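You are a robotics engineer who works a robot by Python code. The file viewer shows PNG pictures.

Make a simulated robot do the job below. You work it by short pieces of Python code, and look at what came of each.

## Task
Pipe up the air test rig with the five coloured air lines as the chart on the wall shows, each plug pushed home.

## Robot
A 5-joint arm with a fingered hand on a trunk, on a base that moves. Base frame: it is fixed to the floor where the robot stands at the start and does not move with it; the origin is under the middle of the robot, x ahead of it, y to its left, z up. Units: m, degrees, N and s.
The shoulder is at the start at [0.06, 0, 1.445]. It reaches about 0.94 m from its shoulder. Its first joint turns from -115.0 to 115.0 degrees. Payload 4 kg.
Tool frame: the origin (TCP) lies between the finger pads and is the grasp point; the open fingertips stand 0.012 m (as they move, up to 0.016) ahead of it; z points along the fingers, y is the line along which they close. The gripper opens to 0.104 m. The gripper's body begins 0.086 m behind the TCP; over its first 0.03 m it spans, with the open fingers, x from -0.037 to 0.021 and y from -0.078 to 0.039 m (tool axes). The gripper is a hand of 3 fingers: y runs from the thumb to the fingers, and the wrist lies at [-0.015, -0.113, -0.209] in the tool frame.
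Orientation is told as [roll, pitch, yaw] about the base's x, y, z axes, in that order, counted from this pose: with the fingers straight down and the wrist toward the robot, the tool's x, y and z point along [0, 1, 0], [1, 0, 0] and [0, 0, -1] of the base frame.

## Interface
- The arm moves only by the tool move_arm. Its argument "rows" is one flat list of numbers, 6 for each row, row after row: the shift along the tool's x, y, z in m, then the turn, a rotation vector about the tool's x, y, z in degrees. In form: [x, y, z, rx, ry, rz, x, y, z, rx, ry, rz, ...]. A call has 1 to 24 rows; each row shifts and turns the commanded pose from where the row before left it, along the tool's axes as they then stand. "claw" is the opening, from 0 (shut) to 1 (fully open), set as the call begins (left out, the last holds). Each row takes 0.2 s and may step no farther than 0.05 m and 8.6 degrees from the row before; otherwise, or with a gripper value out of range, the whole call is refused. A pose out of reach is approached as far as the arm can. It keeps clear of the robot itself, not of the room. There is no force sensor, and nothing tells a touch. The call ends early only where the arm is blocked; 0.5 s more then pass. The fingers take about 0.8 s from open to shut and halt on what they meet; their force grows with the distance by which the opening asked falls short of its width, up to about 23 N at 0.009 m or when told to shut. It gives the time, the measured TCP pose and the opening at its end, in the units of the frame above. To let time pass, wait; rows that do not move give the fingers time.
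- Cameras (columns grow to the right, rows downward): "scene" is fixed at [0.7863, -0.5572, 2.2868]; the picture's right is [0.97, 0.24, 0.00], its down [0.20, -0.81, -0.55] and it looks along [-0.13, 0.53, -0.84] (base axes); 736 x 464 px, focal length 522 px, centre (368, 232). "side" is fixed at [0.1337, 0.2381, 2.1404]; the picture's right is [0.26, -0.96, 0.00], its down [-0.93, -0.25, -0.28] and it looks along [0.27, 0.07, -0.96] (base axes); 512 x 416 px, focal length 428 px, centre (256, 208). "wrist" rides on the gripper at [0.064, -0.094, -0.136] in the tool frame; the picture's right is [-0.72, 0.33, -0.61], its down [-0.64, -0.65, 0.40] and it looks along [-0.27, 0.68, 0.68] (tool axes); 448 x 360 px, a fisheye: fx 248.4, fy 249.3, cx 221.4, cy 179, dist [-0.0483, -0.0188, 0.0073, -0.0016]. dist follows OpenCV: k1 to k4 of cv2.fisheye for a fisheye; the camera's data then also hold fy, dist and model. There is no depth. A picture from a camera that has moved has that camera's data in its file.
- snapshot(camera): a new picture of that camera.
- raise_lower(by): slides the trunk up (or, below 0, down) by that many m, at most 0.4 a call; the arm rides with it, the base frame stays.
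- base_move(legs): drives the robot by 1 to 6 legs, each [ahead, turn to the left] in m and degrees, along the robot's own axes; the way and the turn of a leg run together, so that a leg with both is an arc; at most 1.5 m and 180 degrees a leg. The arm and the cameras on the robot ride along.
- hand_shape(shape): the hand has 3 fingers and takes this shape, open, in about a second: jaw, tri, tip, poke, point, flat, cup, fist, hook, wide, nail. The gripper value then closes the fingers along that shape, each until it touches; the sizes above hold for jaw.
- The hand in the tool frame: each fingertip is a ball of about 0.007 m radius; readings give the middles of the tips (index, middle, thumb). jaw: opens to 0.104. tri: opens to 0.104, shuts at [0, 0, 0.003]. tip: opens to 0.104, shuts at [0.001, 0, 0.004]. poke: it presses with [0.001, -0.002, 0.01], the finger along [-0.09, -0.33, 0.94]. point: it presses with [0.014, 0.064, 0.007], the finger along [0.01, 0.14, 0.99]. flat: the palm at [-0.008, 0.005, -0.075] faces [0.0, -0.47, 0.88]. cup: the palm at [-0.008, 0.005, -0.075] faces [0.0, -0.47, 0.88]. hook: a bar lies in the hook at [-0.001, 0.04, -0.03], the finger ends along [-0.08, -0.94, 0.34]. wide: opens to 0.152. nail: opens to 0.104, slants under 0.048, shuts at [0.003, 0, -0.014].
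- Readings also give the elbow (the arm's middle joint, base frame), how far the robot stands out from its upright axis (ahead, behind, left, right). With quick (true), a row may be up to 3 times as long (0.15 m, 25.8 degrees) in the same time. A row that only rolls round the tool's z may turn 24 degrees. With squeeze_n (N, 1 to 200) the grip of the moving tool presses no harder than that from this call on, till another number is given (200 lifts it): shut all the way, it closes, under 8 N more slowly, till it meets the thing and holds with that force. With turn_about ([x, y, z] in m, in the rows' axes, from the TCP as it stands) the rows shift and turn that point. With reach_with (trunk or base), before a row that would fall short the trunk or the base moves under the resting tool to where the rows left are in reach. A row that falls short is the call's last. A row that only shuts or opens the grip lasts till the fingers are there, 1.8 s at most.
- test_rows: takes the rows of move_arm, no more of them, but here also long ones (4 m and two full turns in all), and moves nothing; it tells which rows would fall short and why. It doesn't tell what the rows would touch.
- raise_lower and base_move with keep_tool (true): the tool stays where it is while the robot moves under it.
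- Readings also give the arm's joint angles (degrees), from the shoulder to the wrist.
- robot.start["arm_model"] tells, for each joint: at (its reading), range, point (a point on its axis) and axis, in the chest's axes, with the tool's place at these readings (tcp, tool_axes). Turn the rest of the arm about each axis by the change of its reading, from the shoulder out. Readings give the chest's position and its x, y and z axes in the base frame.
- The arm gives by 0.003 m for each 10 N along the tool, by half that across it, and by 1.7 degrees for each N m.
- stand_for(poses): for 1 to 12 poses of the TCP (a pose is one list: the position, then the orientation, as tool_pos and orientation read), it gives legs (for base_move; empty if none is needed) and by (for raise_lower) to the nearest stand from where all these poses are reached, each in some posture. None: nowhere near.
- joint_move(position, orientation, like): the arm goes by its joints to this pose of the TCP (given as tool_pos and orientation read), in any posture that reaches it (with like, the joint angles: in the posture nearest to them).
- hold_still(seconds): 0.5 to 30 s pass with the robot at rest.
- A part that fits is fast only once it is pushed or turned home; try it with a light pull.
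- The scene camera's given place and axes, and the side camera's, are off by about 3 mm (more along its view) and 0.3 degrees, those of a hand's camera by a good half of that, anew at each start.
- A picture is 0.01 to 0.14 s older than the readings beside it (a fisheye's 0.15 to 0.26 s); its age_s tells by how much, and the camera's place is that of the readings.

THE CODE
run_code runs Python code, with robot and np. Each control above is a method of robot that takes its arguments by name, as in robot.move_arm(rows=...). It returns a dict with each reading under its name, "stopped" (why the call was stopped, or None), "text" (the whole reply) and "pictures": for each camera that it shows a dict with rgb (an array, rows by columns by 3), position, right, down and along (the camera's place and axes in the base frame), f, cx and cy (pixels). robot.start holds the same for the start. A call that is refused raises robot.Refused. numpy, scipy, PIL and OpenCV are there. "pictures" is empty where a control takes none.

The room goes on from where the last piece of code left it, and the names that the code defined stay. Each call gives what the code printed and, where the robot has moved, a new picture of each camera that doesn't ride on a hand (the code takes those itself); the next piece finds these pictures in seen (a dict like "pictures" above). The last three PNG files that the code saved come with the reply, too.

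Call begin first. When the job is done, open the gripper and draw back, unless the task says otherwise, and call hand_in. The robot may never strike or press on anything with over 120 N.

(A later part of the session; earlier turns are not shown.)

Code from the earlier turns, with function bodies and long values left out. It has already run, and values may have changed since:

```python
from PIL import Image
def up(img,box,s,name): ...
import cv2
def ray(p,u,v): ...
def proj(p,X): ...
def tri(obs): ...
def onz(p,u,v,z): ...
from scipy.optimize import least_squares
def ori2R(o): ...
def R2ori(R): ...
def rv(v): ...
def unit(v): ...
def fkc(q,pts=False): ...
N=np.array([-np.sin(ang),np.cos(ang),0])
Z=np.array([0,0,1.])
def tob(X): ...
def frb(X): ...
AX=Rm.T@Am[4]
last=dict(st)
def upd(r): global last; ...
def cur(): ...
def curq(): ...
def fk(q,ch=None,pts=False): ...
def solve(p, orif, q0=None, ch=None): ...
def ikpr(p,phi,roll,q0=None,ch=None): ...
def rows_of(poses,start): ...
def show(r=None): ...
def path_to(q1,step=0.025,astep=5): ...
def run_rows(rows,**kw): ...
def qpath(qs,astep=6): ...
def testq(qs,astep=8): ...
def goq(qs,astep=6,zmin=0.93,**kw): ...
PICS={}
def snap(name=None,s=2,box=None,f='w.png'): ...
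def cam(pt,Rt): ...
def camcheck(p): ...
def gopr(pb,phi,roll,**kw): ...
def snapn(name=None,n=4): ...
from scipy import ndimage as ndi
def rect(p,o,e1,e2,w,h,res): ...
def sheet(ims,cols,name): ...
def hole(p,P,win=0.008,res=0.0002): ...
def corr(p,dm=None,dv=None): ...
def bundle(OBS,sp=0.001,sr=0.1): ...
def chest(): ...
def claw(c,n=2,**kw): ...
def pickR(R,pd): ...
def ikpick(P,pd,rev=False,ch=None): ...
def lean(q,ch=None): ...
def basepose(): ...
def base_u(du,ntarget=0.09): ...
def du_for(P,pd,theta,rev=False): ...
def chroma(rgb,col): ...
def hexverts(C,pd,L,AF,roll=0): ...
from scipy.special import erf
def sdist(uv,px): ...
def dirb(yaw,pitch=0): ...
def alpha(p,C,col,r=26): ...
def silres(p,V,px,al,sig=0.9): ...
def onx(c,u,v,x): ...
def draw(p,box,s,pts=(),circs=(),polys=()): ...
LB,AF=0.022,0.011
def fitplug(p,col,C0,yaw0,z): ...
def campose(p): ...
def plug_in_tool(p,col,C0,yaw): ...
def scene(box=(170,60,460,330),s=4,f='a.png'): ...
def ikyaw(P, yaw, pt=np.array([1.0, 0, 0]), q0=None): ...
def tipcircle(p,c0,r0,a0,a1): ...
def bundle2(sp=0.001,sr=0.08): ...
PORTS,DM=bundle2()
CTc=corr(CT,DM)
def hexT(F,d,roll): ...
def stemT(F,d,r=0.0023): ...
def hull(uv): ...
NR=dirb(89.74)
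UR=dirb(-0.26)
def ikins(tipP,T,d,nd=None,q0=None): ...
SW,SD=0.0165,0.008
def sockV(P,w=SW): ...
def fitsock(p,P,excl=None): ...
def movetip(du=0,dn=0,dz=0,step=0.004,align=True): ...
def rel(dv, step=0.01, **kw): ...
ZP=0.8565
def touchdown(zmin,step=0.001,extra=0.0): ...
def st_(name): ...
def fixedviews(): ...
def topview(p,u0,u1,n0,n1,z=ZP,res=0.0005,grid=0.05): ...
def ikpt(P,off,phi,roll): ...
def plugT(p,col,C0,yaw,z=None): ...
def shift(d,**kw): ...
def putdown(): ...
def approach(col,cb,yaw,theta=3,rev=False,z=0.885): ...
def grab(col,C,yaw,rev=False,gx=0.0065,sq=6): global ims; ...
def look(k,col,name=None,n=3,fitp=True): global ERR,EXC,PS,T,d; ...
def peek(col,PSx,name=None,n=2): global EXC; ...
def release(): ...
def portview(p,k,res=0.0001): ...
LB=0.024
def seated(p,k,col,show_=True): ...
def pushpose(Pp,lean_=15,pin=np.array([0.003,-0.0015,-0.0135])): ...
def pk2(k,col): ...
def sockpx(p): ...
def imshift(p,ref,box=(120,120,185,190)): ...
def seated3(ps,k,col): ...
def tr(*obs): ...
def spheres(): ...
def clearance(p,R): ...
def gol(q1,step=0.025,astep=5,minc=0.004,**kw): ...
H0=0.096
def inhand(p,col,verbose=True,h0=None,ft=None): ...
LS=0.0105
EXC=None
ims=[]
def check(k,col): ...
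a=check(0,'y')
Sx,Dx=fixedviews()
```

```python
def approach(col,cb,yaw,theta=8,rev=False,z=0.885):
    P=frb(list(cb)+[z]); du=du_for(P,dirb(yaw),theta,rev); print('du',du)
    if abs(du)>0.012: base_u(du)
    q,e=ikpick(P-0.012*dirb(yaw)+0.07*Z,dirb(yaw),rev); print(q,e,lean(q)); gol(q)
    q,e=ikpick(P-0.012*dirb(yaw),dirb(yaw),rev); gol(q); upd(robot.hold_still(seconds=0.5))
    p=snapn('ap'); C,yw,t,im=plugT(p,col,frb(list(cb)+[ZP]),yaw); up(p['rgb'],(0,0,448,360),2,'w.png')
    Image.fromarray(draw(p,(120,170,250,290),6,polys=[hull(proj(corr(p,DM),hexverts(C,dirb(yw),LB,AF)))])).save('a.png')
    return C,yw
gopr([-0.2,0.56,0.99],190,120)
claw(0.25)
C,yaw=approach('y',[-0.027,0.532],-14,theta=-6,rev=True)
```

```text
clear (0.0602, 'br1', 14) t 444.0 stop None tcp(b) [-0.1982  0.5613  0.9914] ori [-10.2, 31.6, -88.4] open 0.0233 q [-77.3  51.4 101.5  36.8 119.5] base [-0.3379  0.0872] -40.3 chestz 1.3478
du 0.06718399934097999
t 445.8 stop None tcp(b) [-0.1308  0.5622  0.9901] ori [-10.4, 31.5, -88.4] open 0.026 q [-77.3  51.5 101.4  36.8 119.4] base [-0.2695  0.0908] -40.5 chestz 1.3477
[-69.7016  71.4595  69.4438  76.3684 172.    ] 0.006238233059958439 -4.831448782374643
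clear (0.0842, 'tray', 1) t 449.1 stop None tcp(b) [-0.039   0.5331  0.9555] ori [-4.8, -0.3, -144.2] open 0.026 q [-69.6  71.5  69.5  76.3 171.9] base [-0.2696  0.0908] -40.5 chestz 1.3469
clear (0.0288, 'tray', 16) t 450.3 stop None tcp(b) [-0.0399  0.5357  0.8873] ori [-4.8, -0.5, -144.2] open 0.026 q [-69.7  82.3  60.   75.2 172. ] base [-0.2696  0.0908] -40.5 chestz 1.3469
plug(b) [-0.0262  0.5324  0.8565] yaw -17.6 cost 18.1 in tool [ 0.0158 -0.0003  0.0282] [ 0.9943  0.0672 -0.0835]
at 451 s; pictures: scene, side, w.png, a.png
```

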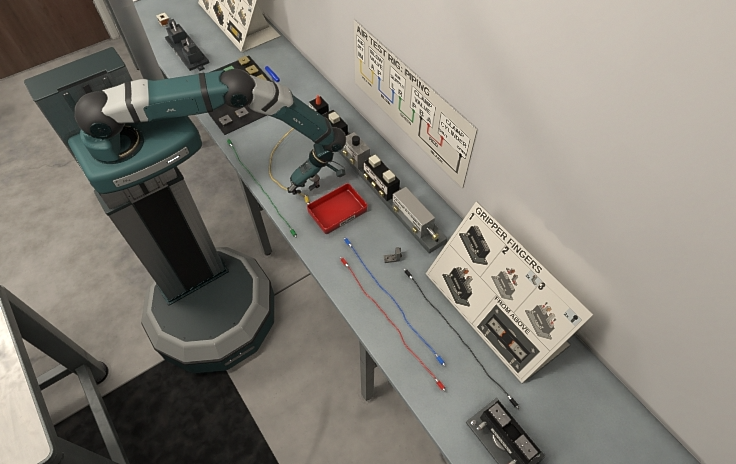

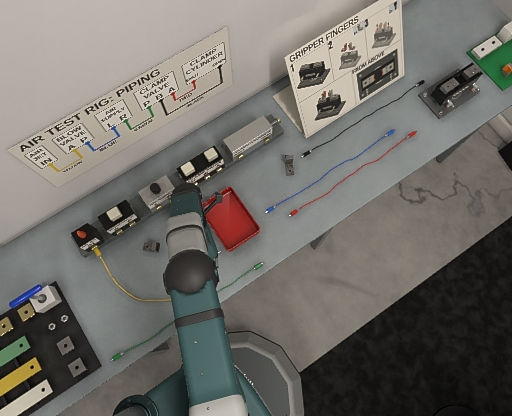

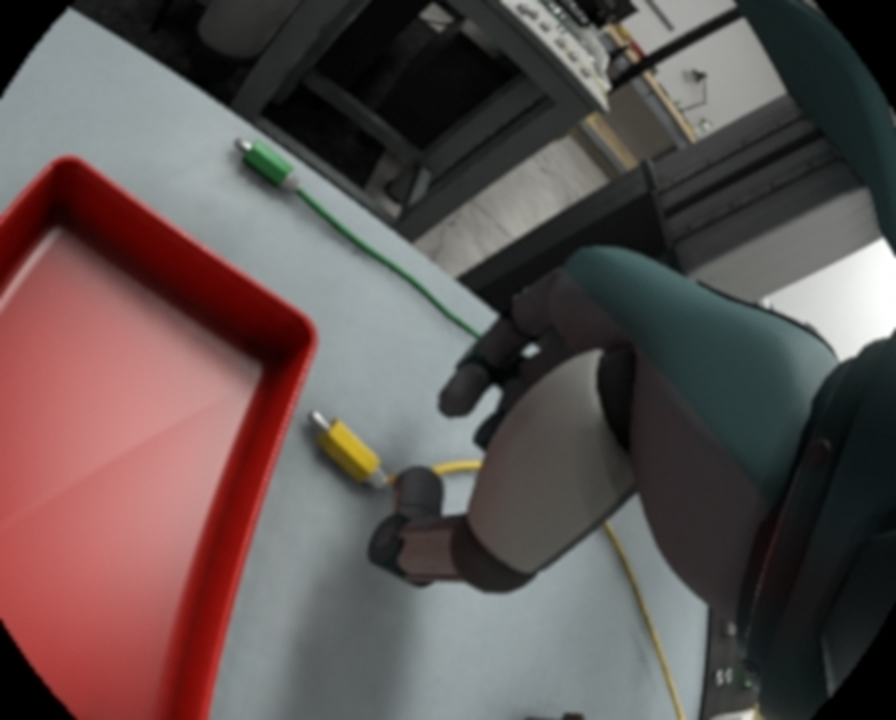

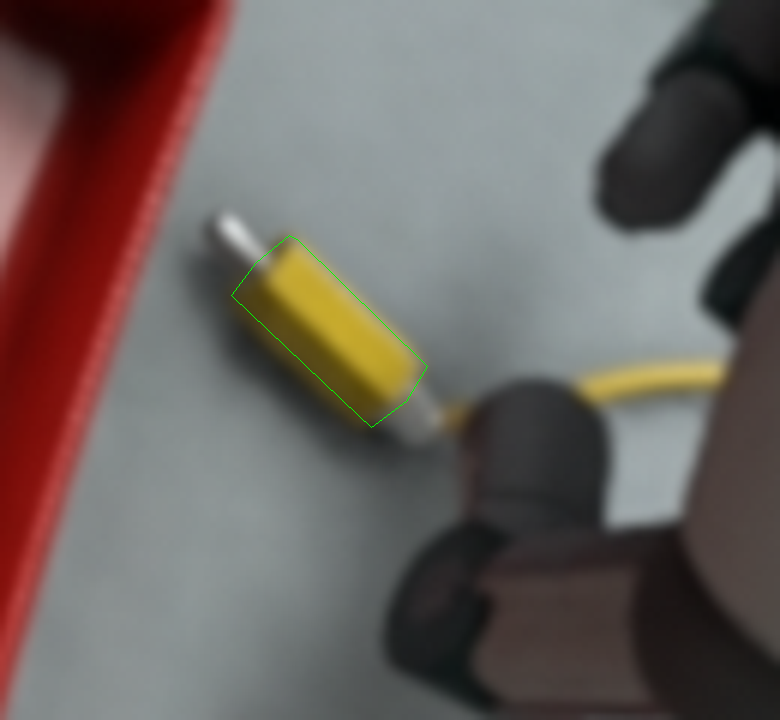

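```python
def grab(col,C,yaw,rev=False,gx=0.0075,sq=6):
    global ims,H0,EXC
    G=np.array([gx,-0.001,-0.0125]); pd=dirb(yaw)
    q,e=ikpick(C,pd,rev); R=fk(q)[1]; P=C-R@G; P[2]=0.850
    q,e=ikpick(P,pd,rev); print('lean',lean(q),'q',q,e); assert e<0.15
    qa,_=ikpick(P+0.015*Z,pd,rev); gol(qa,step=0.012); gol(ikpick(P,pd,rev)[0],step=0.008); upd(robot.hold_still(seconds=0.5))
    p=snapn('gr0'); C2,yw,t,im=plugT(p,col,C,yaw); ims=[cv2.resize(im,(540,540))]
    t,R=campose(p); dv=C2-R@G-t; dv[2]=0; print('corr',tob(dv)); assert np.linalg.norm(dv)<0.007
    if np.linalg.norm(dv)>0.0006: shift(dv)
    shift(-0.003*Z); touchdown(0.8415)
    claw(0.0,n=1,squeeze_n=sq); st_('gr2')
    shift(0.016*Z,step=0.008); st_('gr3')
    claw(0.0,n=1,squeeze_n=7); shift(0.03*Z); st_('gr4')
    sheet(ims,4,'a.png')
grab('y',C+0.001*N,-15,True)
```

```text
lean -4.831448629899752 q [-69.0534  88.6953  53.2543  75.3221 172.    ] 0.07296316827057019
clear (0.0196, 'tray', 16) t 451.6 stop None tcp(b) [-0.0335  0.5327  0.8639] ori [-4.6, -0.2, -144.9] open 0.026 q [-69.1  86.   56.3  74.8 172.2] base [-0.2696  0.0908] -40.5 chestz 1.3469
clear (0.0168, 'tray', 9) t 452.4 stop None tcp(b) [-0.0351  0.5369  0.8493] ori [-4.8, -0.4, -144.8] open 0.026 q [-69.3  89.2  52.1  76.  172.1] base [-0.2696  0.0908] -40.5 chestz 1.3469
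plug(b) [-0.0263  0.5308  0.8565] yaw -17.8 cost 39.7 in tool [ 0.0081  0.0026 -0.0081] [ 0.9948  0.0608 -0.0811]
corr [-0.0007 -0.0036  0.    ]
0.8452 [False False False]; 0.8443 [False False False]; 0.8442 [False False False]; 0.8436 [False False False]; 0.8436 [False False  True]; [[0.0013, 0.0198, -0.014], [-0.0082, -0.0046, -0.048], [0.0019, -0.0213, -0.0138]]
gr2 0.0104 [[0.0036, 0.0074, -0.0147], [-0.0084, -0.004, -0.0495], [0.0021, -0.0164, -0.0158]] 0.8426
gr3 0.0075 [[0.0038, 0.0073, -0.0127], [-0.0079, -0.0025, -0.0581], [0.0024, -0.016, -0.0146]] 0.8564
gr4 0.0079 [[0.0046, 0.0074, -0.0137], [-0.0079, -0.0025, -0.0581], [0.0024, -0.016, -0.0146]] 0.8877
at 463 s; pictures: scene, side
```

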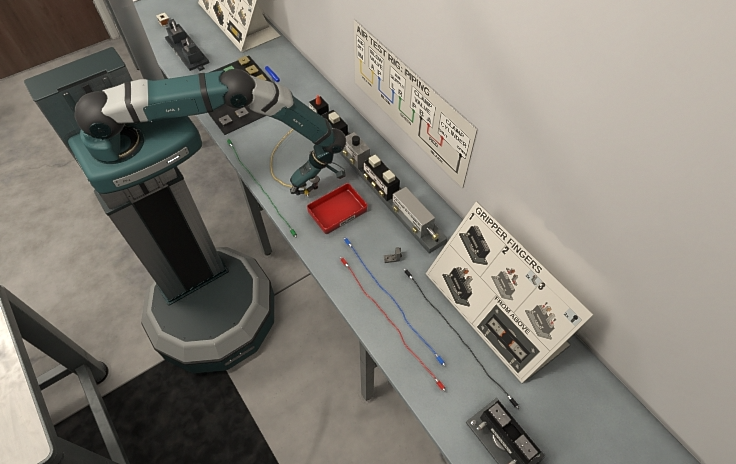

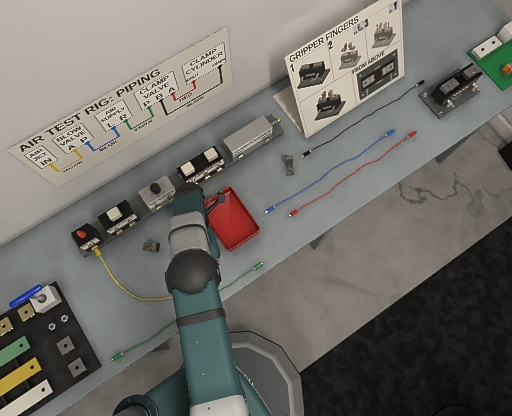

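```python
ZS0=-0.082
def inhand(p,col,verbose=True,zs0=None,ft=None):
    zs0=ZS0 if zs0 is None else zs0
    ft=np.array(p['last']['fingertips']) if ft is None else ft; mid=(ft[0]+ft[2])/2; nn=unit(ft[0]-ft[2]); nn=unit([0,nn[1],0.5*nn[2]])
    xs,yy=np.meshgrid(np.arange(176,242),np.arange(185,250)); px=np.stack([xs.ravel(),yy.ravel()],1).astype(float)
    th=proj(CTc,ft[2]); keep=(np.hypot(*(px-th).T)>15.0)&~((px[:,1]>th[1])&(np.abs(px[:,0]-th[0])<14))
    al=colalpha(p['rgb'][yy,xs],col).ravel()
    if col=='k': keep&=np.hypot(*(px-proj(CTc,ft[0]+[0,0.003,0])).T)>14
    def par(x):
        d=unit([1,x[3],x[4]]); return np.array([0.003,x[1],x[2]])+d*(x[0]-0.003)/d[0],d
    x0=[0.019,mid[1],mid[2]+0.001,-0.02,zs0,0]
    F0,d0=par(x0); keep&=sdist(proj(CTc,hexT(F0,d0,0)),px)<7
    if EXC is not None: keep&=sdist(EXC,px)>2
    px,al=px[keep],al[keep]
    def f(x):
        F,d=par(x); m=0.5*(1-erf(sdist(proj(CTc,hexT(F,d,x[5])),px)/1.3)); w=0.5*(1+erf((sdist(proj(CTc,stemT(F,d)),px))/1.3))
        return np.r_[(m*w-al),(np.array([0.003,x[1],x[2]])-mid)@nn/0.0001,(x[4]-zs0)/0.002]
    best=None
    for r0 in (15,45):
        x0[5]=r0
        s=least_squares(f,x0,x_scale=[1e-3,1e-3,1e-3,.05,.05,10],loss='soft_l1',f_scale=0.4,max_nfev=40)
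        if best is None or s.cost<best.cost: best=s
    F,d=par(best.x); T=F+d*LS
    if verbose: print('inhand x',best.x,'tip',T,'cost',round(best.cost,1))
    im=draw(p,(180,175,270,265),5,polys=[hull(proj(CTc,hexT(F,d,best.x[5]))),hull(proj(CTc,stemT(F,d)))])
    return T,d,im
def colalpha(rgb,col):
    c=chroma(rgb,col); bg=np.percentile(c,25)
    fg=np.maximum(ndi.maximum_filter(ndi.gaussian_filter(c,0.7),3),bg+0.35*(np.percentile(c,96)-bg))
    return ((c-bg)/(fg-bg)).clip(0,1)
EXC=None; ims=[inhand(PICS[k],'y')[2] for k in('gr2','gr3','gr4')]
shift(0.04*Z,step=0.015)
q,e=ikyaw(frb([-0.11,0.565,0.95]),35); gol(q)
q,e=ikyaw(frb([-0.20,0.60,0.95]),80); gol(q)
q,e=ikyaw(frb([-0.232,0.665,0.94]),90); gol(q); upd(robot.hold_still(seconds=0.5))
p=snapn('c1'); T,d,im=inhand(p,'y'); sheet(ims+[im],4,'a.png'); up(p['rgb'],(0,0,448,360),2,'w.png'); print(last['fingertips'])
```

```text
inhand x [ 0.0196 -0.0046 -0.0127  0.0025 -0.082  28.3486] tip [ 0.03   -0.0045 -0.0149] cost 13.9
inhand x [ 0.0206 -0.0043 -0.0137  0.0383 -0.082  17.7002] tip [ 0.0311 -0.0033 -0.016 ] cost 14.7
inhand x [ 0.021  -0.0043 -0.0141  0.0135 -0.082  17.4244] tip [ 0.0315 -0.0039 -0.0165] cost 21.9
clear (0.0652, 'tray', 16) t 467.6 stop None tcp(b) [-0.1101  0.5648  0.9487] ori [0.0, 36.8, -95.4] open 0.0078 q [-75.5  54.8 106.8  18.  130.5] base [-0.2696  0.0908] -40.5 chestz 1.3481
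clear (0.0521, 'br1', 13) t 470.0 stop None tcp(b) [-0.2007  0.6017  0.9505] ori [-0.7, 36.9, -51.0] open 0.0078 q [-84.7  57.9  97.5  24.8  94.8] base [-0.2696  0.0908] -40.5 chestz 1.3481
clear (0.04, 'br1', 15) t 471.1 stop None tcp(b) [-0.2328  0.661   0.9406] ori [-0.8, 37.0, -40.6] open 0.0078 q [-88.3  65.9  80.1  34.3  88.1] base [-0.2696  0.0908] -40.5 chestz 1.3481
inhand x [ 0.0211 -0.0047 -0.0145 -0.098  -0.082  40.0766] tip [ 0.0315 -0.0075 -0.0169] cost 18.3
[[0.004, 0.0071, -0.0134], [-0.0079, -0.0025, -0.0581], [0.0019, -0.0165, -0.0152]]
at 472 s; pictures: scene, side, a.png, w.png
```

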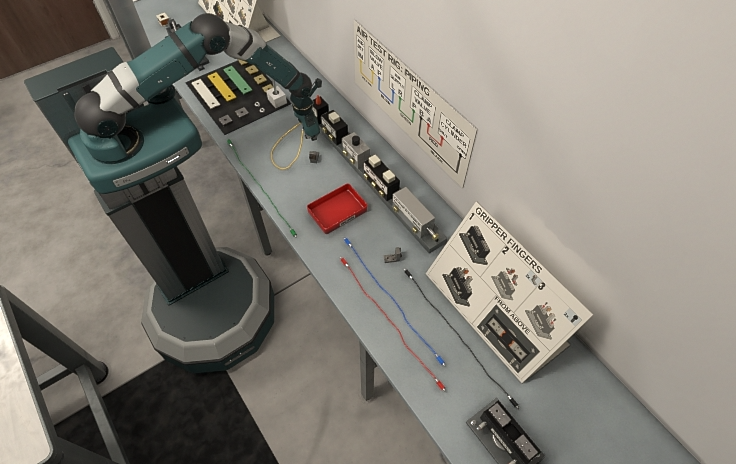

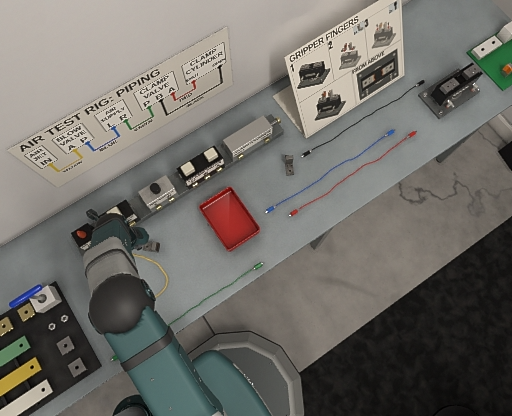

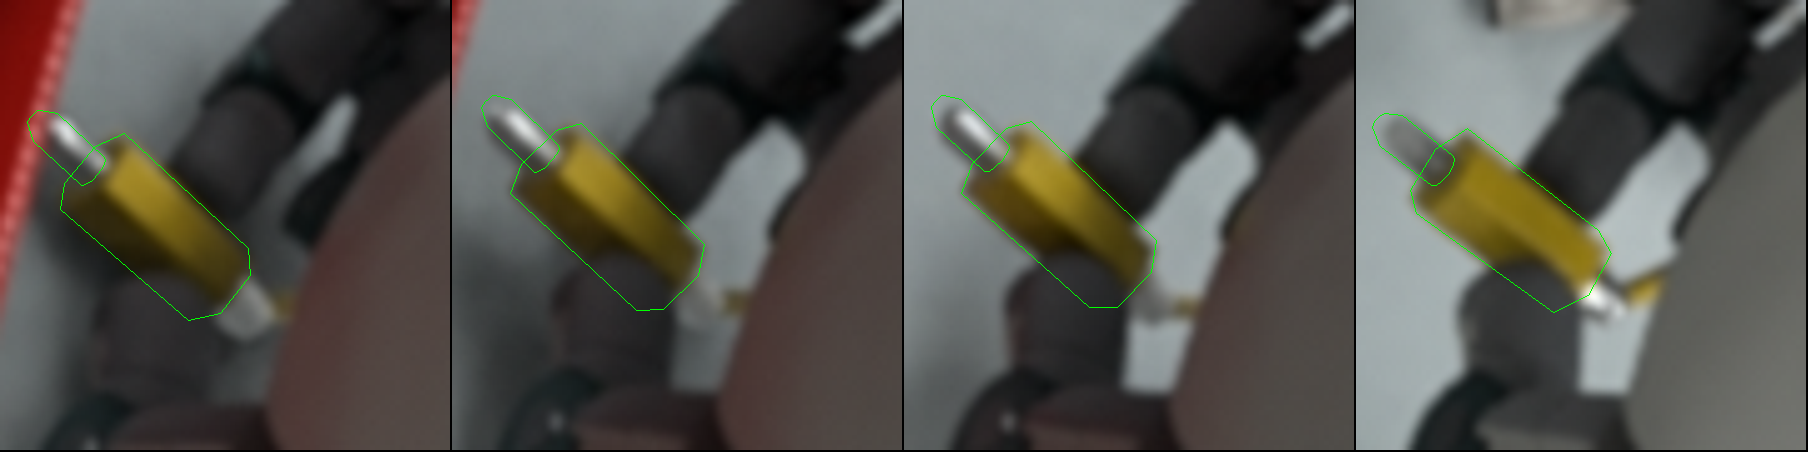

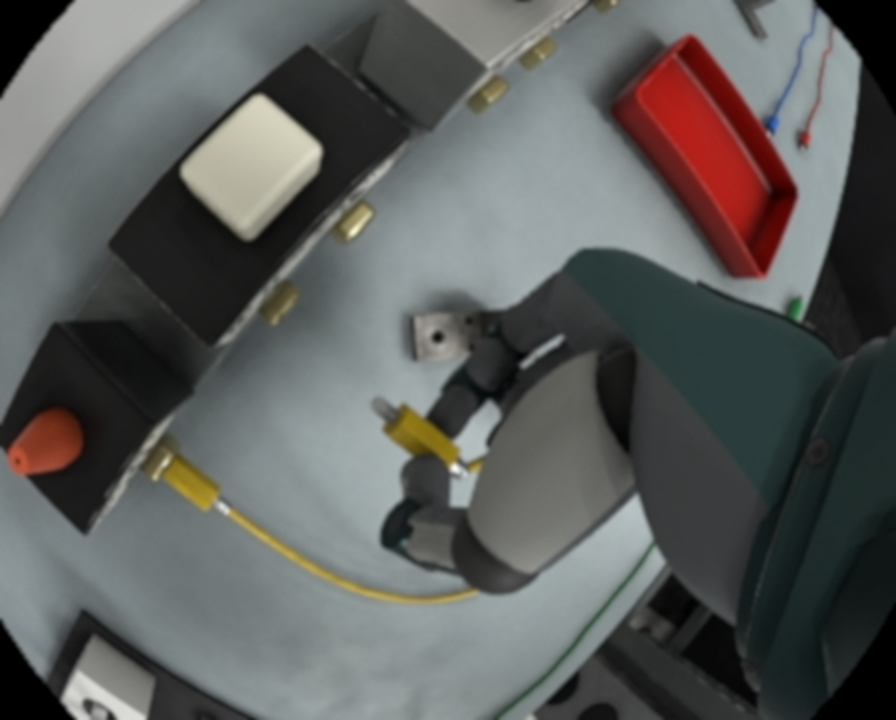

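```python
sheet([draw(PICS[k],(182,188,252,248),9) for k in('gr2','gr4','c1')],3,'a.png')
```

```text
at 472 s; pictures: a.png
```

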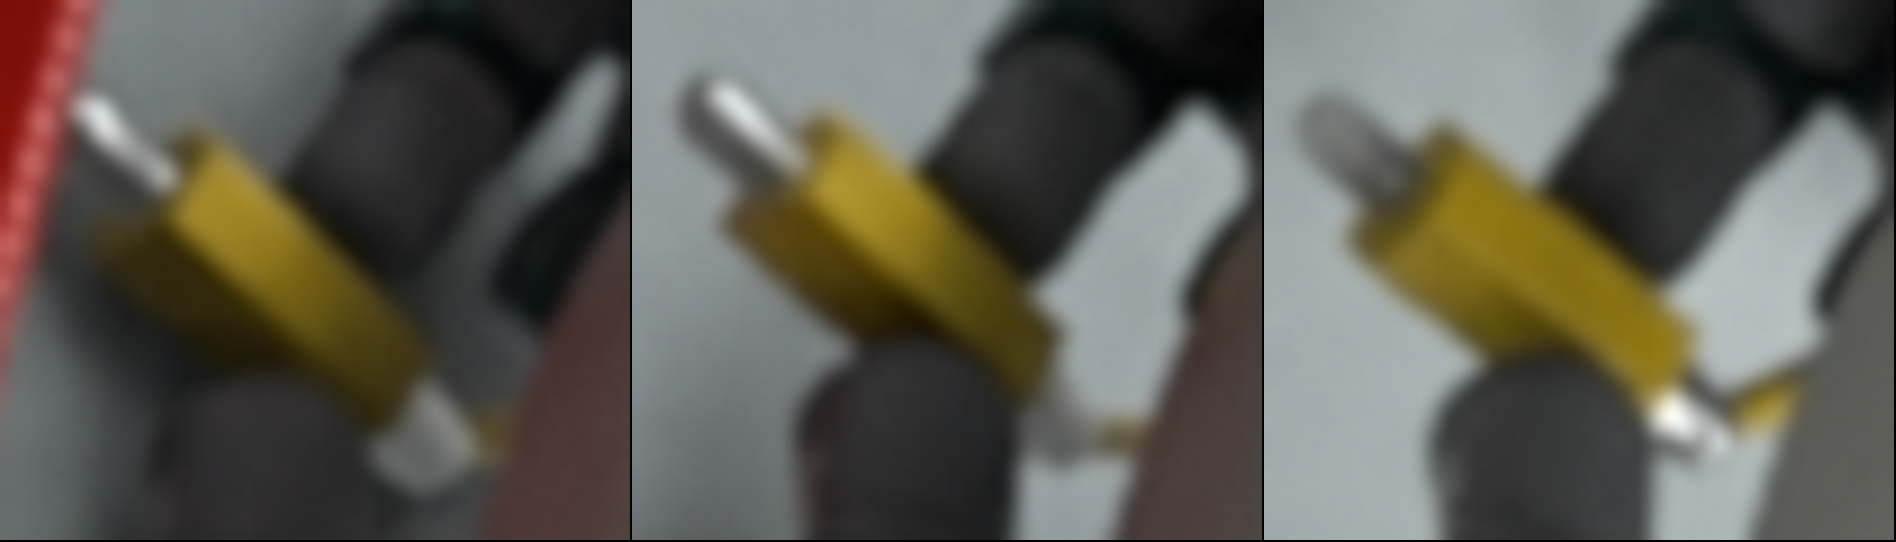

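```python
H0=-0.03
def inhand(p,col,verbose=True,h0=None,zs0=None):
    h0=H0 if h0 is None else h0
    ft=np.array(p['last']['fingertips']); mid=(ft[0]+ft[2])/2; nn=unit(ft[0]-ft[2]); nn=unit([0,nn[1],0.5*nn[2]])
    xs,yy=np.meshgrid(np.arange(176,242),np.arange(185,250)); px=np.stack([xs.ravel(),yy.ravel()],1).astype(float)
    th=proj(CTc,ft[2]); keep=(np.hypot(*(px-th).T)>15.0)&~((px[:,1]>th[1])&(np.abs(px[:,0]-th[0])<14))
    al=colalpha(p['rgb'][yy,xs],col).ravel()
    if col=='k': keep&=np.hypot(*(px-proj(CTc,ft[0]+[0,0.003,0])).T)>14
    def par(x):
        d=unit([1,x[3],x[4]]); return np.array([0.003,x[1],x[2]])+d*(x[0]-0.003)/d[0],d
    x0=[0.019,mid[1],mid[2]+0.001,-0.02,h0 if zs0 is None else zs0,0]
    F0,d0=par(x0); keep&=sdist(proj(CTc,hexT(F0,d0,0)),px)<7
    if EXC is not None: keep&=sdist(EXC,px)>2
    if OCC is not None: keep&=OCC(px)
    px,al=px[keep],al[keep]
    def f(x):
        F,d=par(x); m=0.5*(1-erf(sdist(proj(CTc,hexT(F,d,x[5])),px)/1.3)); w=0.5*(1+erf((sdist(proj(CTc,stemT(F,d)),px))/1.3))
        return np.r_[(m*w-al),(np.array([0.003,x[1],x[2]])-mid)@nn/0.0001,(d@AX-h0 if zs0 is None else x[4]-zs0)/0.002]
    best=None
    for r0 in (15,45):
        x0[5]=r0
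        s=least_squares(f,x0,x_scale=[1e-3,1e-3,1e-3,.05,.05,10],loss='soft_l1',f_scale=0.4,max_nfev=40)
        if best is None or s.cost<best.cost: best=s
    F,d=par(best.x); T=F+d*LS
    if verbose: print('inhand x',best.x,'tip',T,'h %.3f'%(d@AX),'cost',round(best.cost,1))
    im=draw(p,(180,175,270,265),5,polys=[hull(proj(CTc,hexT(F,d,best.x[5]))),hull(proj(CTc,stemT(F,d)))])
    return T,d,im
OCC=None
def occ_top(c,k):
    # pixels not hidden by the units' top front edge
    a,b=proj(c,frb([[tob(PORTS[k])[0]+s,0.738,0.956] for s in(-0.012,0.012)])); nrm=unit([-(b-a)[1],(b-a)[0]]); 
    if nrm@np.array([1,0.6])<0: nrm=-nrm
    return lambda px:(px-a)@nrm>1.5
def look(k,col,name=None,n=3,sock=True):
    global T,d,ERR,EXC,PS,OCC
    p=snapn(name or 'lk',n); t,R=campose(p); c=corr(p,DM)
    EXC=proj(c,sockV(PORTS[k])); OCC=occ_top(c,k)
    T,d,im=inhand(p,col,verbose=False); F=T-d*LS; ex=proj(CTc,np.r_[hexT(F,d,45),stemT(F,d)]); EXC=OCC=None
    x=np.zeros(3)
    if sock:
        Ps,x=fitsock(p,PORTS[k],ex)
        if abs(x[2]-SW)<0.0015 and np.abs(x[:2]).max()<0.006: PS=Ps
        else: print('socket not seen'); x=np.zeros(3)
    tip=t+R@T; tip2=cur()[0]+cur()[1]@T
    ERR=np.array([(tip-PS)@UR,(tip-PS)@NR,0.5*(tip[2]+tip2[2])-PS[2]])
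    np.set_printoptions(precision=1)
    print('sock',x*1e3,'ERR',ERR*1e3,'yaw,pitch',np.degrees([(R@d)@UR,(R@d)[2]]),'T',T*1e3,'tcp',tob(t)*1e3,'ft',np.array(last['fingertips'])[[0,2]].ravel()*1e3)
    np.set_printoptions(precision=4)
    return draw(p,(140,140,260,260),4,polys=[hull(proj(CTc,hexT(F,d,45))),hull(proj(CTc,stemT(F,d))),hull(proj(c,sockV(PS)))],pts=[proj(c,PS)])
def lineup(k,col,dist=0.02,up_=0.02):
    global ims,PS
    PS=PORTS[k].copy()
    gol(ikins(PORTS[k]-NR*dist+Z*up_,T,d),step=0.012); gol(ikins(PORTS[k]-NR*dist,T,d),step=0.008); upd(robot.hold_still(seconds=0.5))
    ims=[look(k,col)]
    movetip(-ERR[0],0,-ERR[2]); ims.append(look(k,col))
T,d,im=inhand(PICS['c1'],'y')
lineup(1,'y',0.02)
sheet(ims,3,'a.png')
```

```text
inhand x [ 0.0209 -0.0047 -0.0144 -0.039  -0.0081 38.9286] tip [ 0.0314 -0.0058 -0.0147] h -0.030 cost 18.0
clear (0.0133, 'br1', 15) t 472.7 stop None tcp(b) [-0.2283  0.6812  0.9116] ori [-2.4, 37.0, -43.5] open 0.0078 q [-87.9  72.8  70.4  38.4  89.7] base [-0.2696  0.0908] -40.5 chestz 1.3481
Traceback (most recent call last):
  File "code82", line 58, in <module>
    lineup(1,'y',0.02)
    ~~~~~~^^^^^^^^^^^^
  File "code82", line 54, in lineup
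    gol(ikins(PORTS[k]-NR*dist+Z*up_,T,d),step=0.012); gol(ikins(PORTS[k]-NR*dist,T,d),step=0.008); upd(robot.hold_still(seconds=0.5))
                                                       ~~~^^^^^^^^^^^^^^^^^^^^^^^^^^^^^^^^^^^^^^^^
  File "code66", line 24, in gol
    assert cl[0]>min(minc,c0-0.0005),('too close',cl)
           ^^^^^^^^^^^^^^^^^^^^^^^^^
AssertionError: ('too close', (0.0037, 'br1', 15))
at 473 s; pictures: scene, side
```

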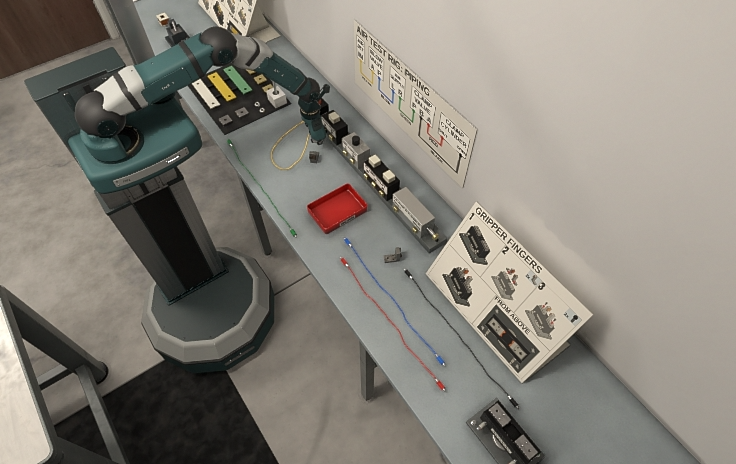

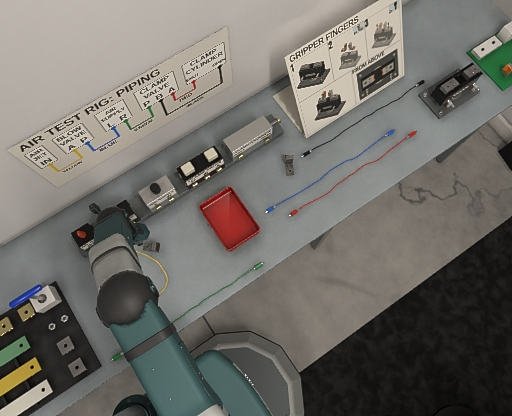

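```python
PS=PORTS[1].copy(); upd(robot.hold_still(seconds=0.5)); ims=[look(1,'y')]
gol(ikins(PS-NR*0.016,T,d),step=0.006); upd(robot.hold_still(seconds=0.5)); ims.append(look(1,'y'))
sheet(ims,3,'a.png'); up(PICS['lk']['rgb'],(0,0,448,360),2,'w.png')
```

```text
sock [ 0.  -0.3 16.6] ERR [  2.  -18.   21.2] yaw,pitch [ 0.5 -0.4] T [ 31.1  -5.5 -14.7] tcp [-227.5  681.   911.9] ft [  4.    7.1 -13.4   1.9 -16.5 -15.2]
clear (0.0068, 'br1', 15) t 474.4 stop None tcp(b) [-0.2273  0.684   0.8904] ori [-2.7, 37.0, -43.2] open 0.0078 q [-87.9  76.5  66.6  38.6  89.2] base [-0.2696  0.0908] -40.5 chestz 1.3481
sock [ 0.5  0.8 16.5] ERR [  1.4 -15.5   0.3] yaw,pitch [ 0.2 -0.3] T [ 30.9  -5.5 -14.7] tcp [-227.4  684.8  891.7] ft [  4.    7.1 -13.4   1.9 -16.5 -15.2]
at 475 s; pictures: scene, side, a.png, w.png
```

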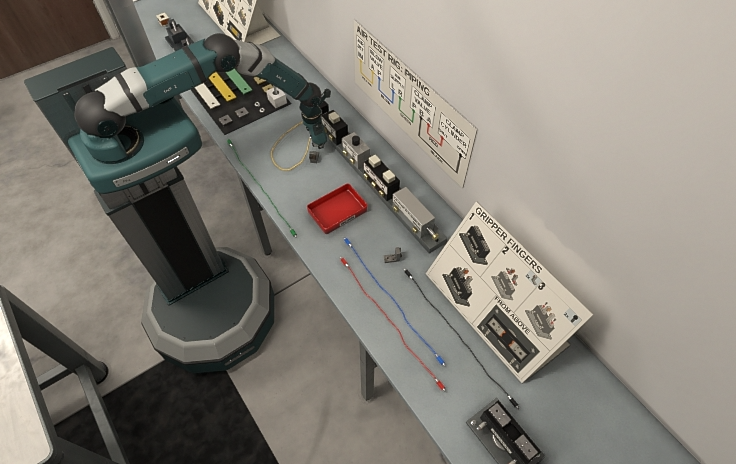

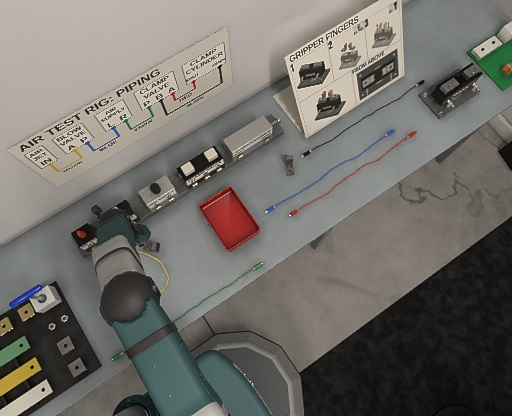

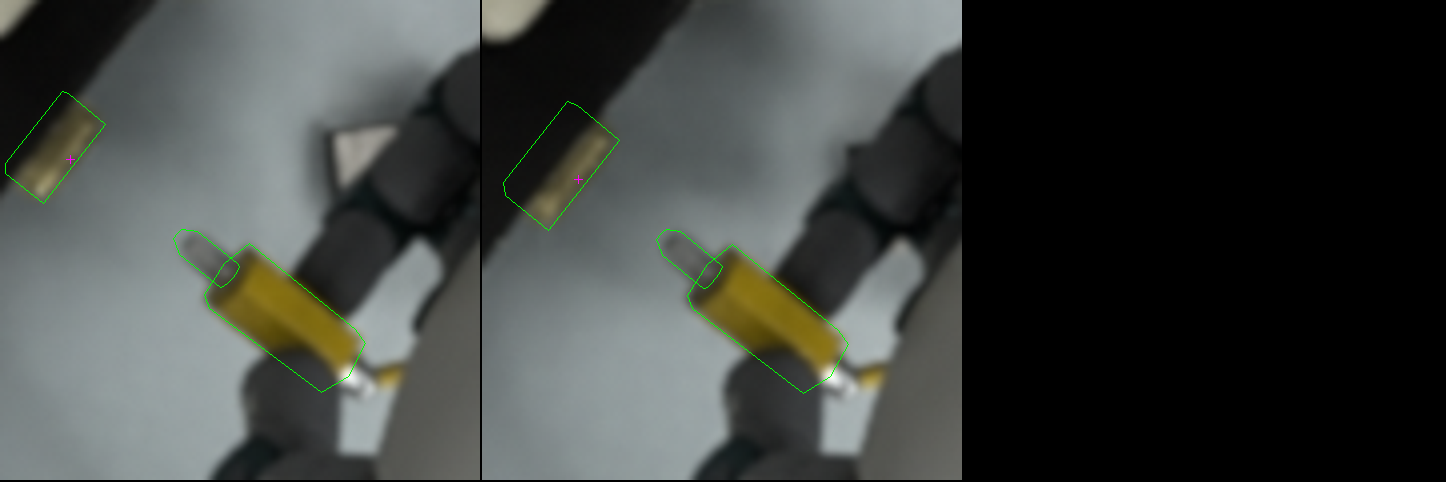

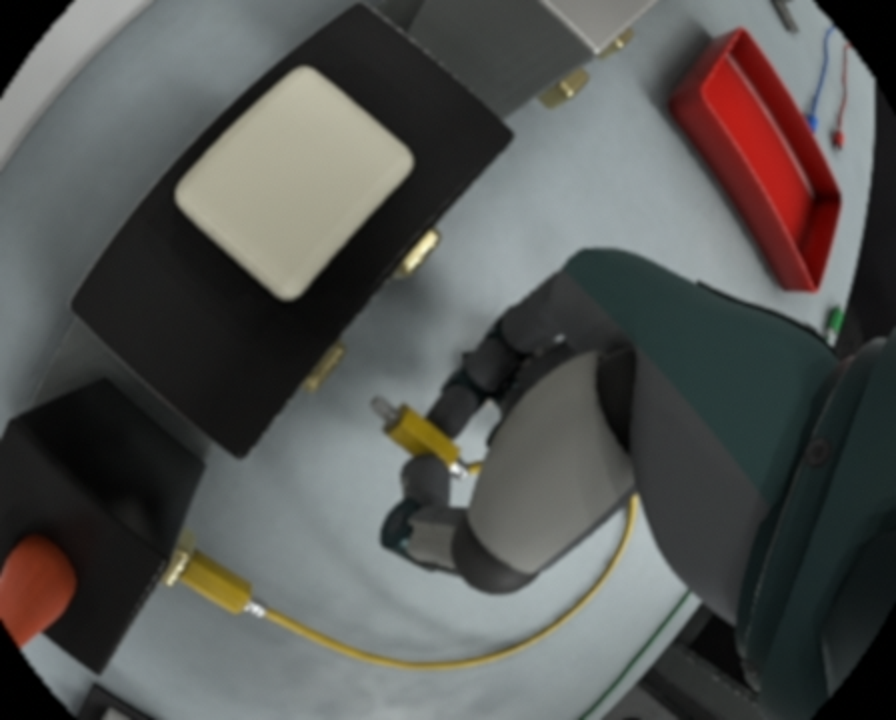

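```python
ims=[]
movetip(-ERR[0],-ERR[1]-0.0015,0.0005-ERR[2],align=False); ims.append(look(1,'y',sock=False))
for i in range(3):
    movetip(0,0.002,0,align=False,step=0.001); ims.append(look(1,'y',sock=False))
sheet(ims,4,'a.png')
```

```text
sock [0. 0. 0.] ERR [ 1.1 -2.6  0.1] yaw,pitch [ 0.1 -0.4] T [ 30.5  -5.3 -14.5] tcp [-227.3  697.9  891. ] ft [  4.    7.1 -13.4   1.9 -16.5 -15.2]
sock [0. 0. 0.] ERR [-0.1 -1.9  0. ] yaw,pitch [ 0.2 -0.5] T [ 30.5  -5.3 -14.5] tcp [-228.5  698.6  891.5] ft [  4.    7.1 -13.4   1.9 -16.5 -15.2]
sock [0. 0. 0.] ERR [1.4 1.9 0.2] yaw,pitch [ 0.4 -0.4] T [ 30.3  -4.9 -14.2] tcp [-227.2  702.7  891.6] ft [  4.7   7.7 -13.7   1.9 -16.5 -15.2]
sock [0. 0. 0.] ERR [ 1.2  2.8 -0.6] yaw,pitch [ 2.6 -0.4] T [ 29.5  -3.9 -14.5] tcp [-228.4  704.4  891.3] ft [  4.7   7.7 -13.7   2.1 -15.9 -15.6]
at 480 s; pictures: scene, side, a.png
```

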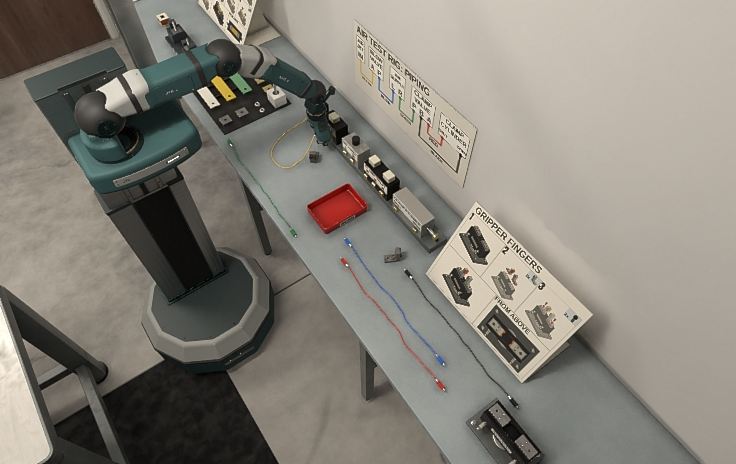

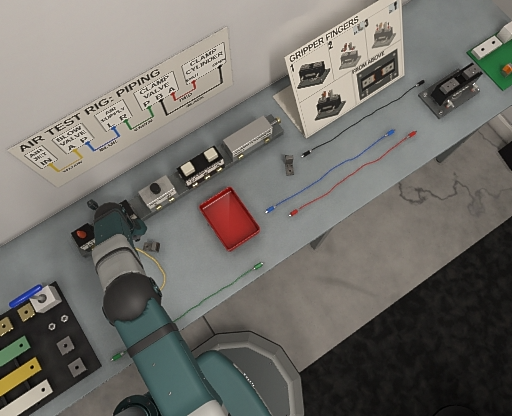

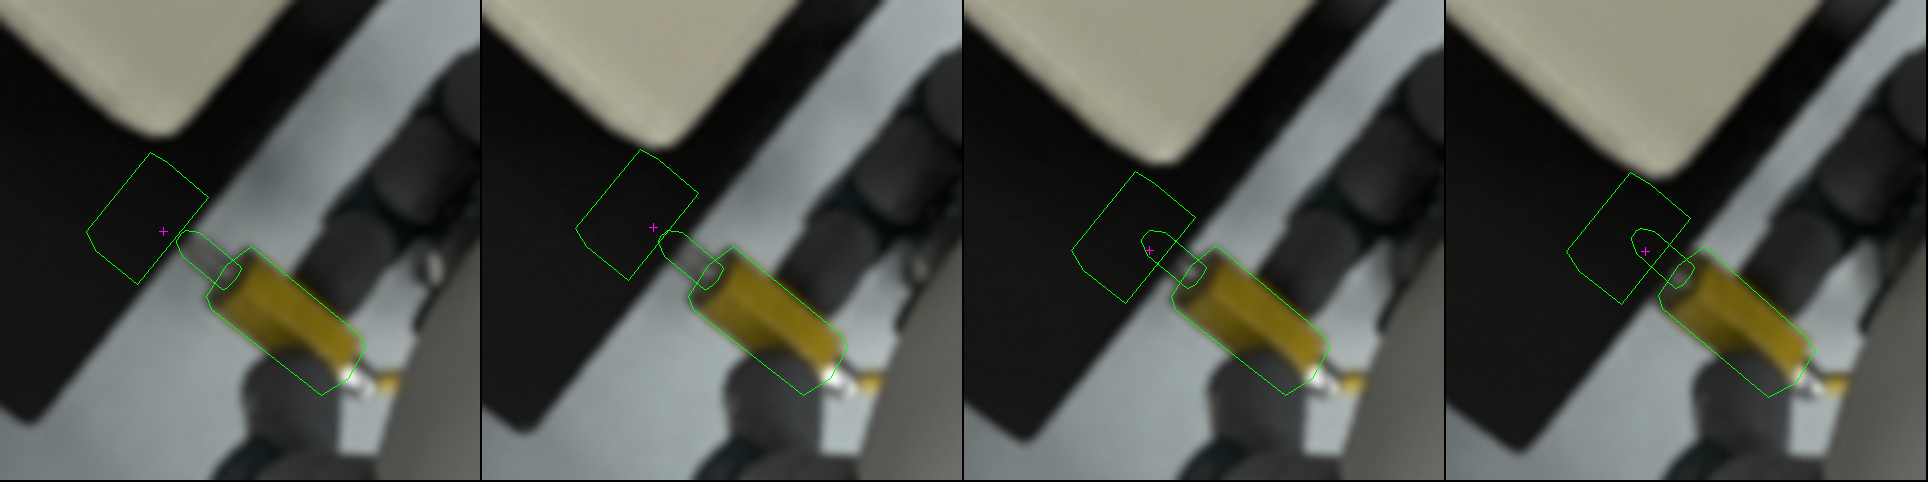

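```python
def helix(dn,r,turns=1,npt=6,rz=None,du=0,dz=0):
    rz=r if rz is None else rz
    t,R=fk(curq()); tip=t+R@T; nd=R@d; poses=[]; q=curq(); n=turns*npt
    for i in range(1,n+2):
        a=2*np.pi*i/npt; s=min(1,i/n); on=1 if i<=n else 0
        q=ikins(tip+NR*dn*s+UR*(on*r*np.cos(a)+du*s)+Z*(on*rz*np.sin(a)+dz*s),T,d,nd,q); poses.append(fk(q))
    run_rows(rows_of(poses,(t,R))); upd(robot.hold_still(seconds=0.5))
ims=[]
for i in range(3):
    helix(0.002,0.001); ims.append(look(1,'y',sock=False))
sheet(ims,4,'a.png'); print(clearance(*cur()))
```

```text
sock [0. 0. 0.] ERR [ 1.9  2.5 -1.3] yaw,pitch [ 0.7 -0.3] T [ 29.6  -4.6 -14.1] tcp [-227.   704.   890.8] ft [  4.7   7.7 -13.7   2.1 -15.9 -15.6]
sock [0. 0. 0.] ERR [ 1.9  3.9 -2.5] yaw,pitch [ 3.7 -0.3] T [ 28.8  -2.9 -14.5] tcp [-228.4  706.2  889.6] ft [  4.7   7.7 -13.7   1.9 -14.9 -14.7]
sock [0. 0. 0.] ERR [ 2.   3.6 -3.3] yaw,pitch [ 4.1 -0.3] T [ 27.5  -2.7 -14.3] tcp [-228.4  707.3  889. ] ft [  4.7   7.7 -13.7   0.4 -14.5 -15. ]
(0.0067, 's2', 3)
at 486 s; pictures: scene, side, a.png
```

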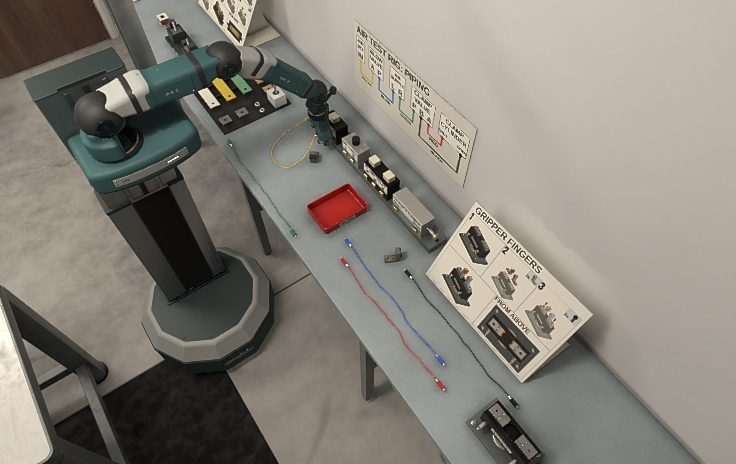

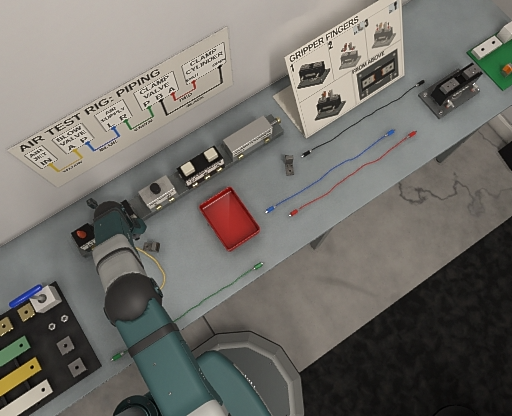

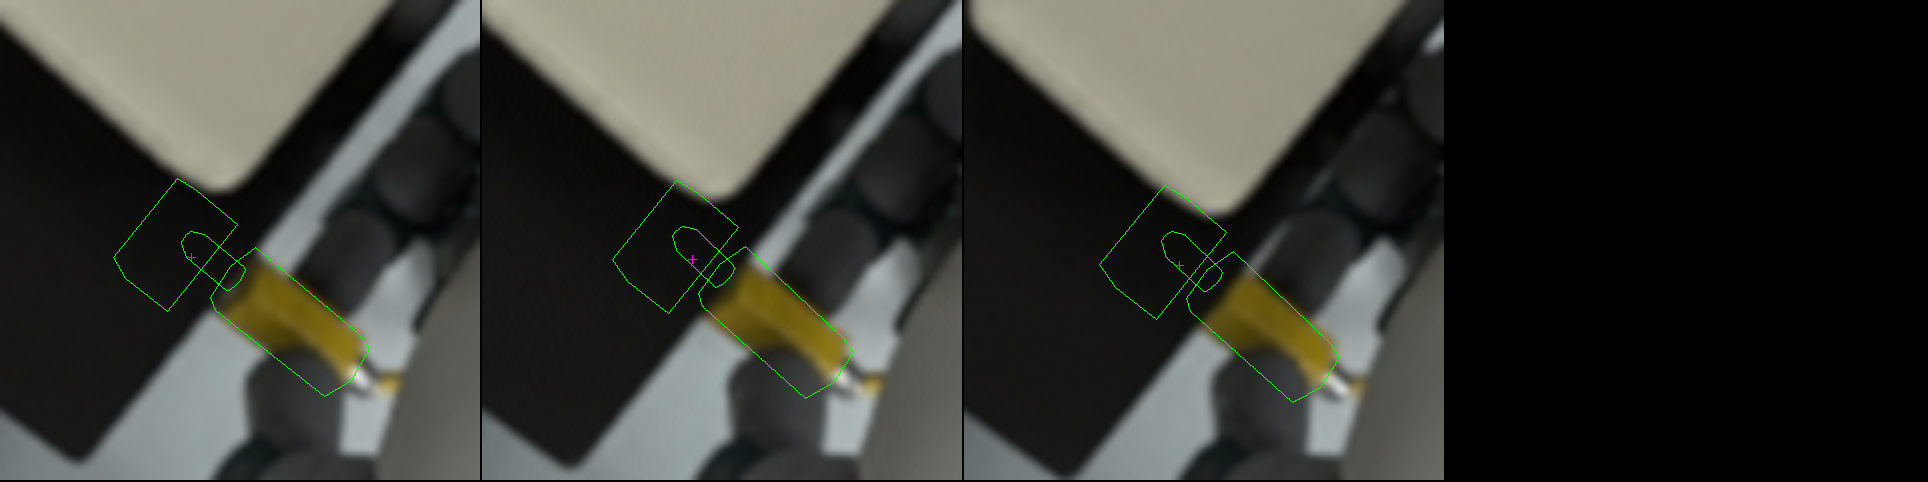

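```python
ims=[]
claw(0.0,n=1,squeeze_n=10)
helix(0.0,0.0012,dz=0.003,du=-0.0005); ims.append(look(1,'y',sock=False))
helix(0.0015,0.0012,dz=0.001); ims.append(look(1,'y',sock=False))
helix(0.0015,0.0012,dz=0.001); ims.append(look(1,'y',sock=False))
sheet(ims,4,'a.png'); print(clearance(*cur()))
```

```text
sock [0. 0. 0.] ERR [ 3.3  4.9 -0.3] yaw,pitch [ 5.4 -0.5] T [ 28.4  -1.6 -14.7] tcp [-228.3  707.7  893.2] ft [  4.7   8.1 -13.3   3.  -13.6 -15.5]
sock [0. 0. 0.] ERR [1.3 5.4 0.3] yaw,pitch [ 3.8 -0.5] T [ 27.5  -2.  -14. ] tcp [-229.5  709.1  892.4] ft [  4.7   8.1 -13.3   1.8 -13.3 -14.8]
sock [0. 0. 0.] ERR [2.5 5.6 1.7] yaw,pitch [ 4.3 -0.5] T [ 27.   -2.5 -14. ] tcp [-227.9  709.7  894.5] ft [  5.3   7.8 -14.1   3.9 -14.2 -15.5]
(0.0038, 's2', 14)
at 494 s; pictures: scene, side, a.png
```

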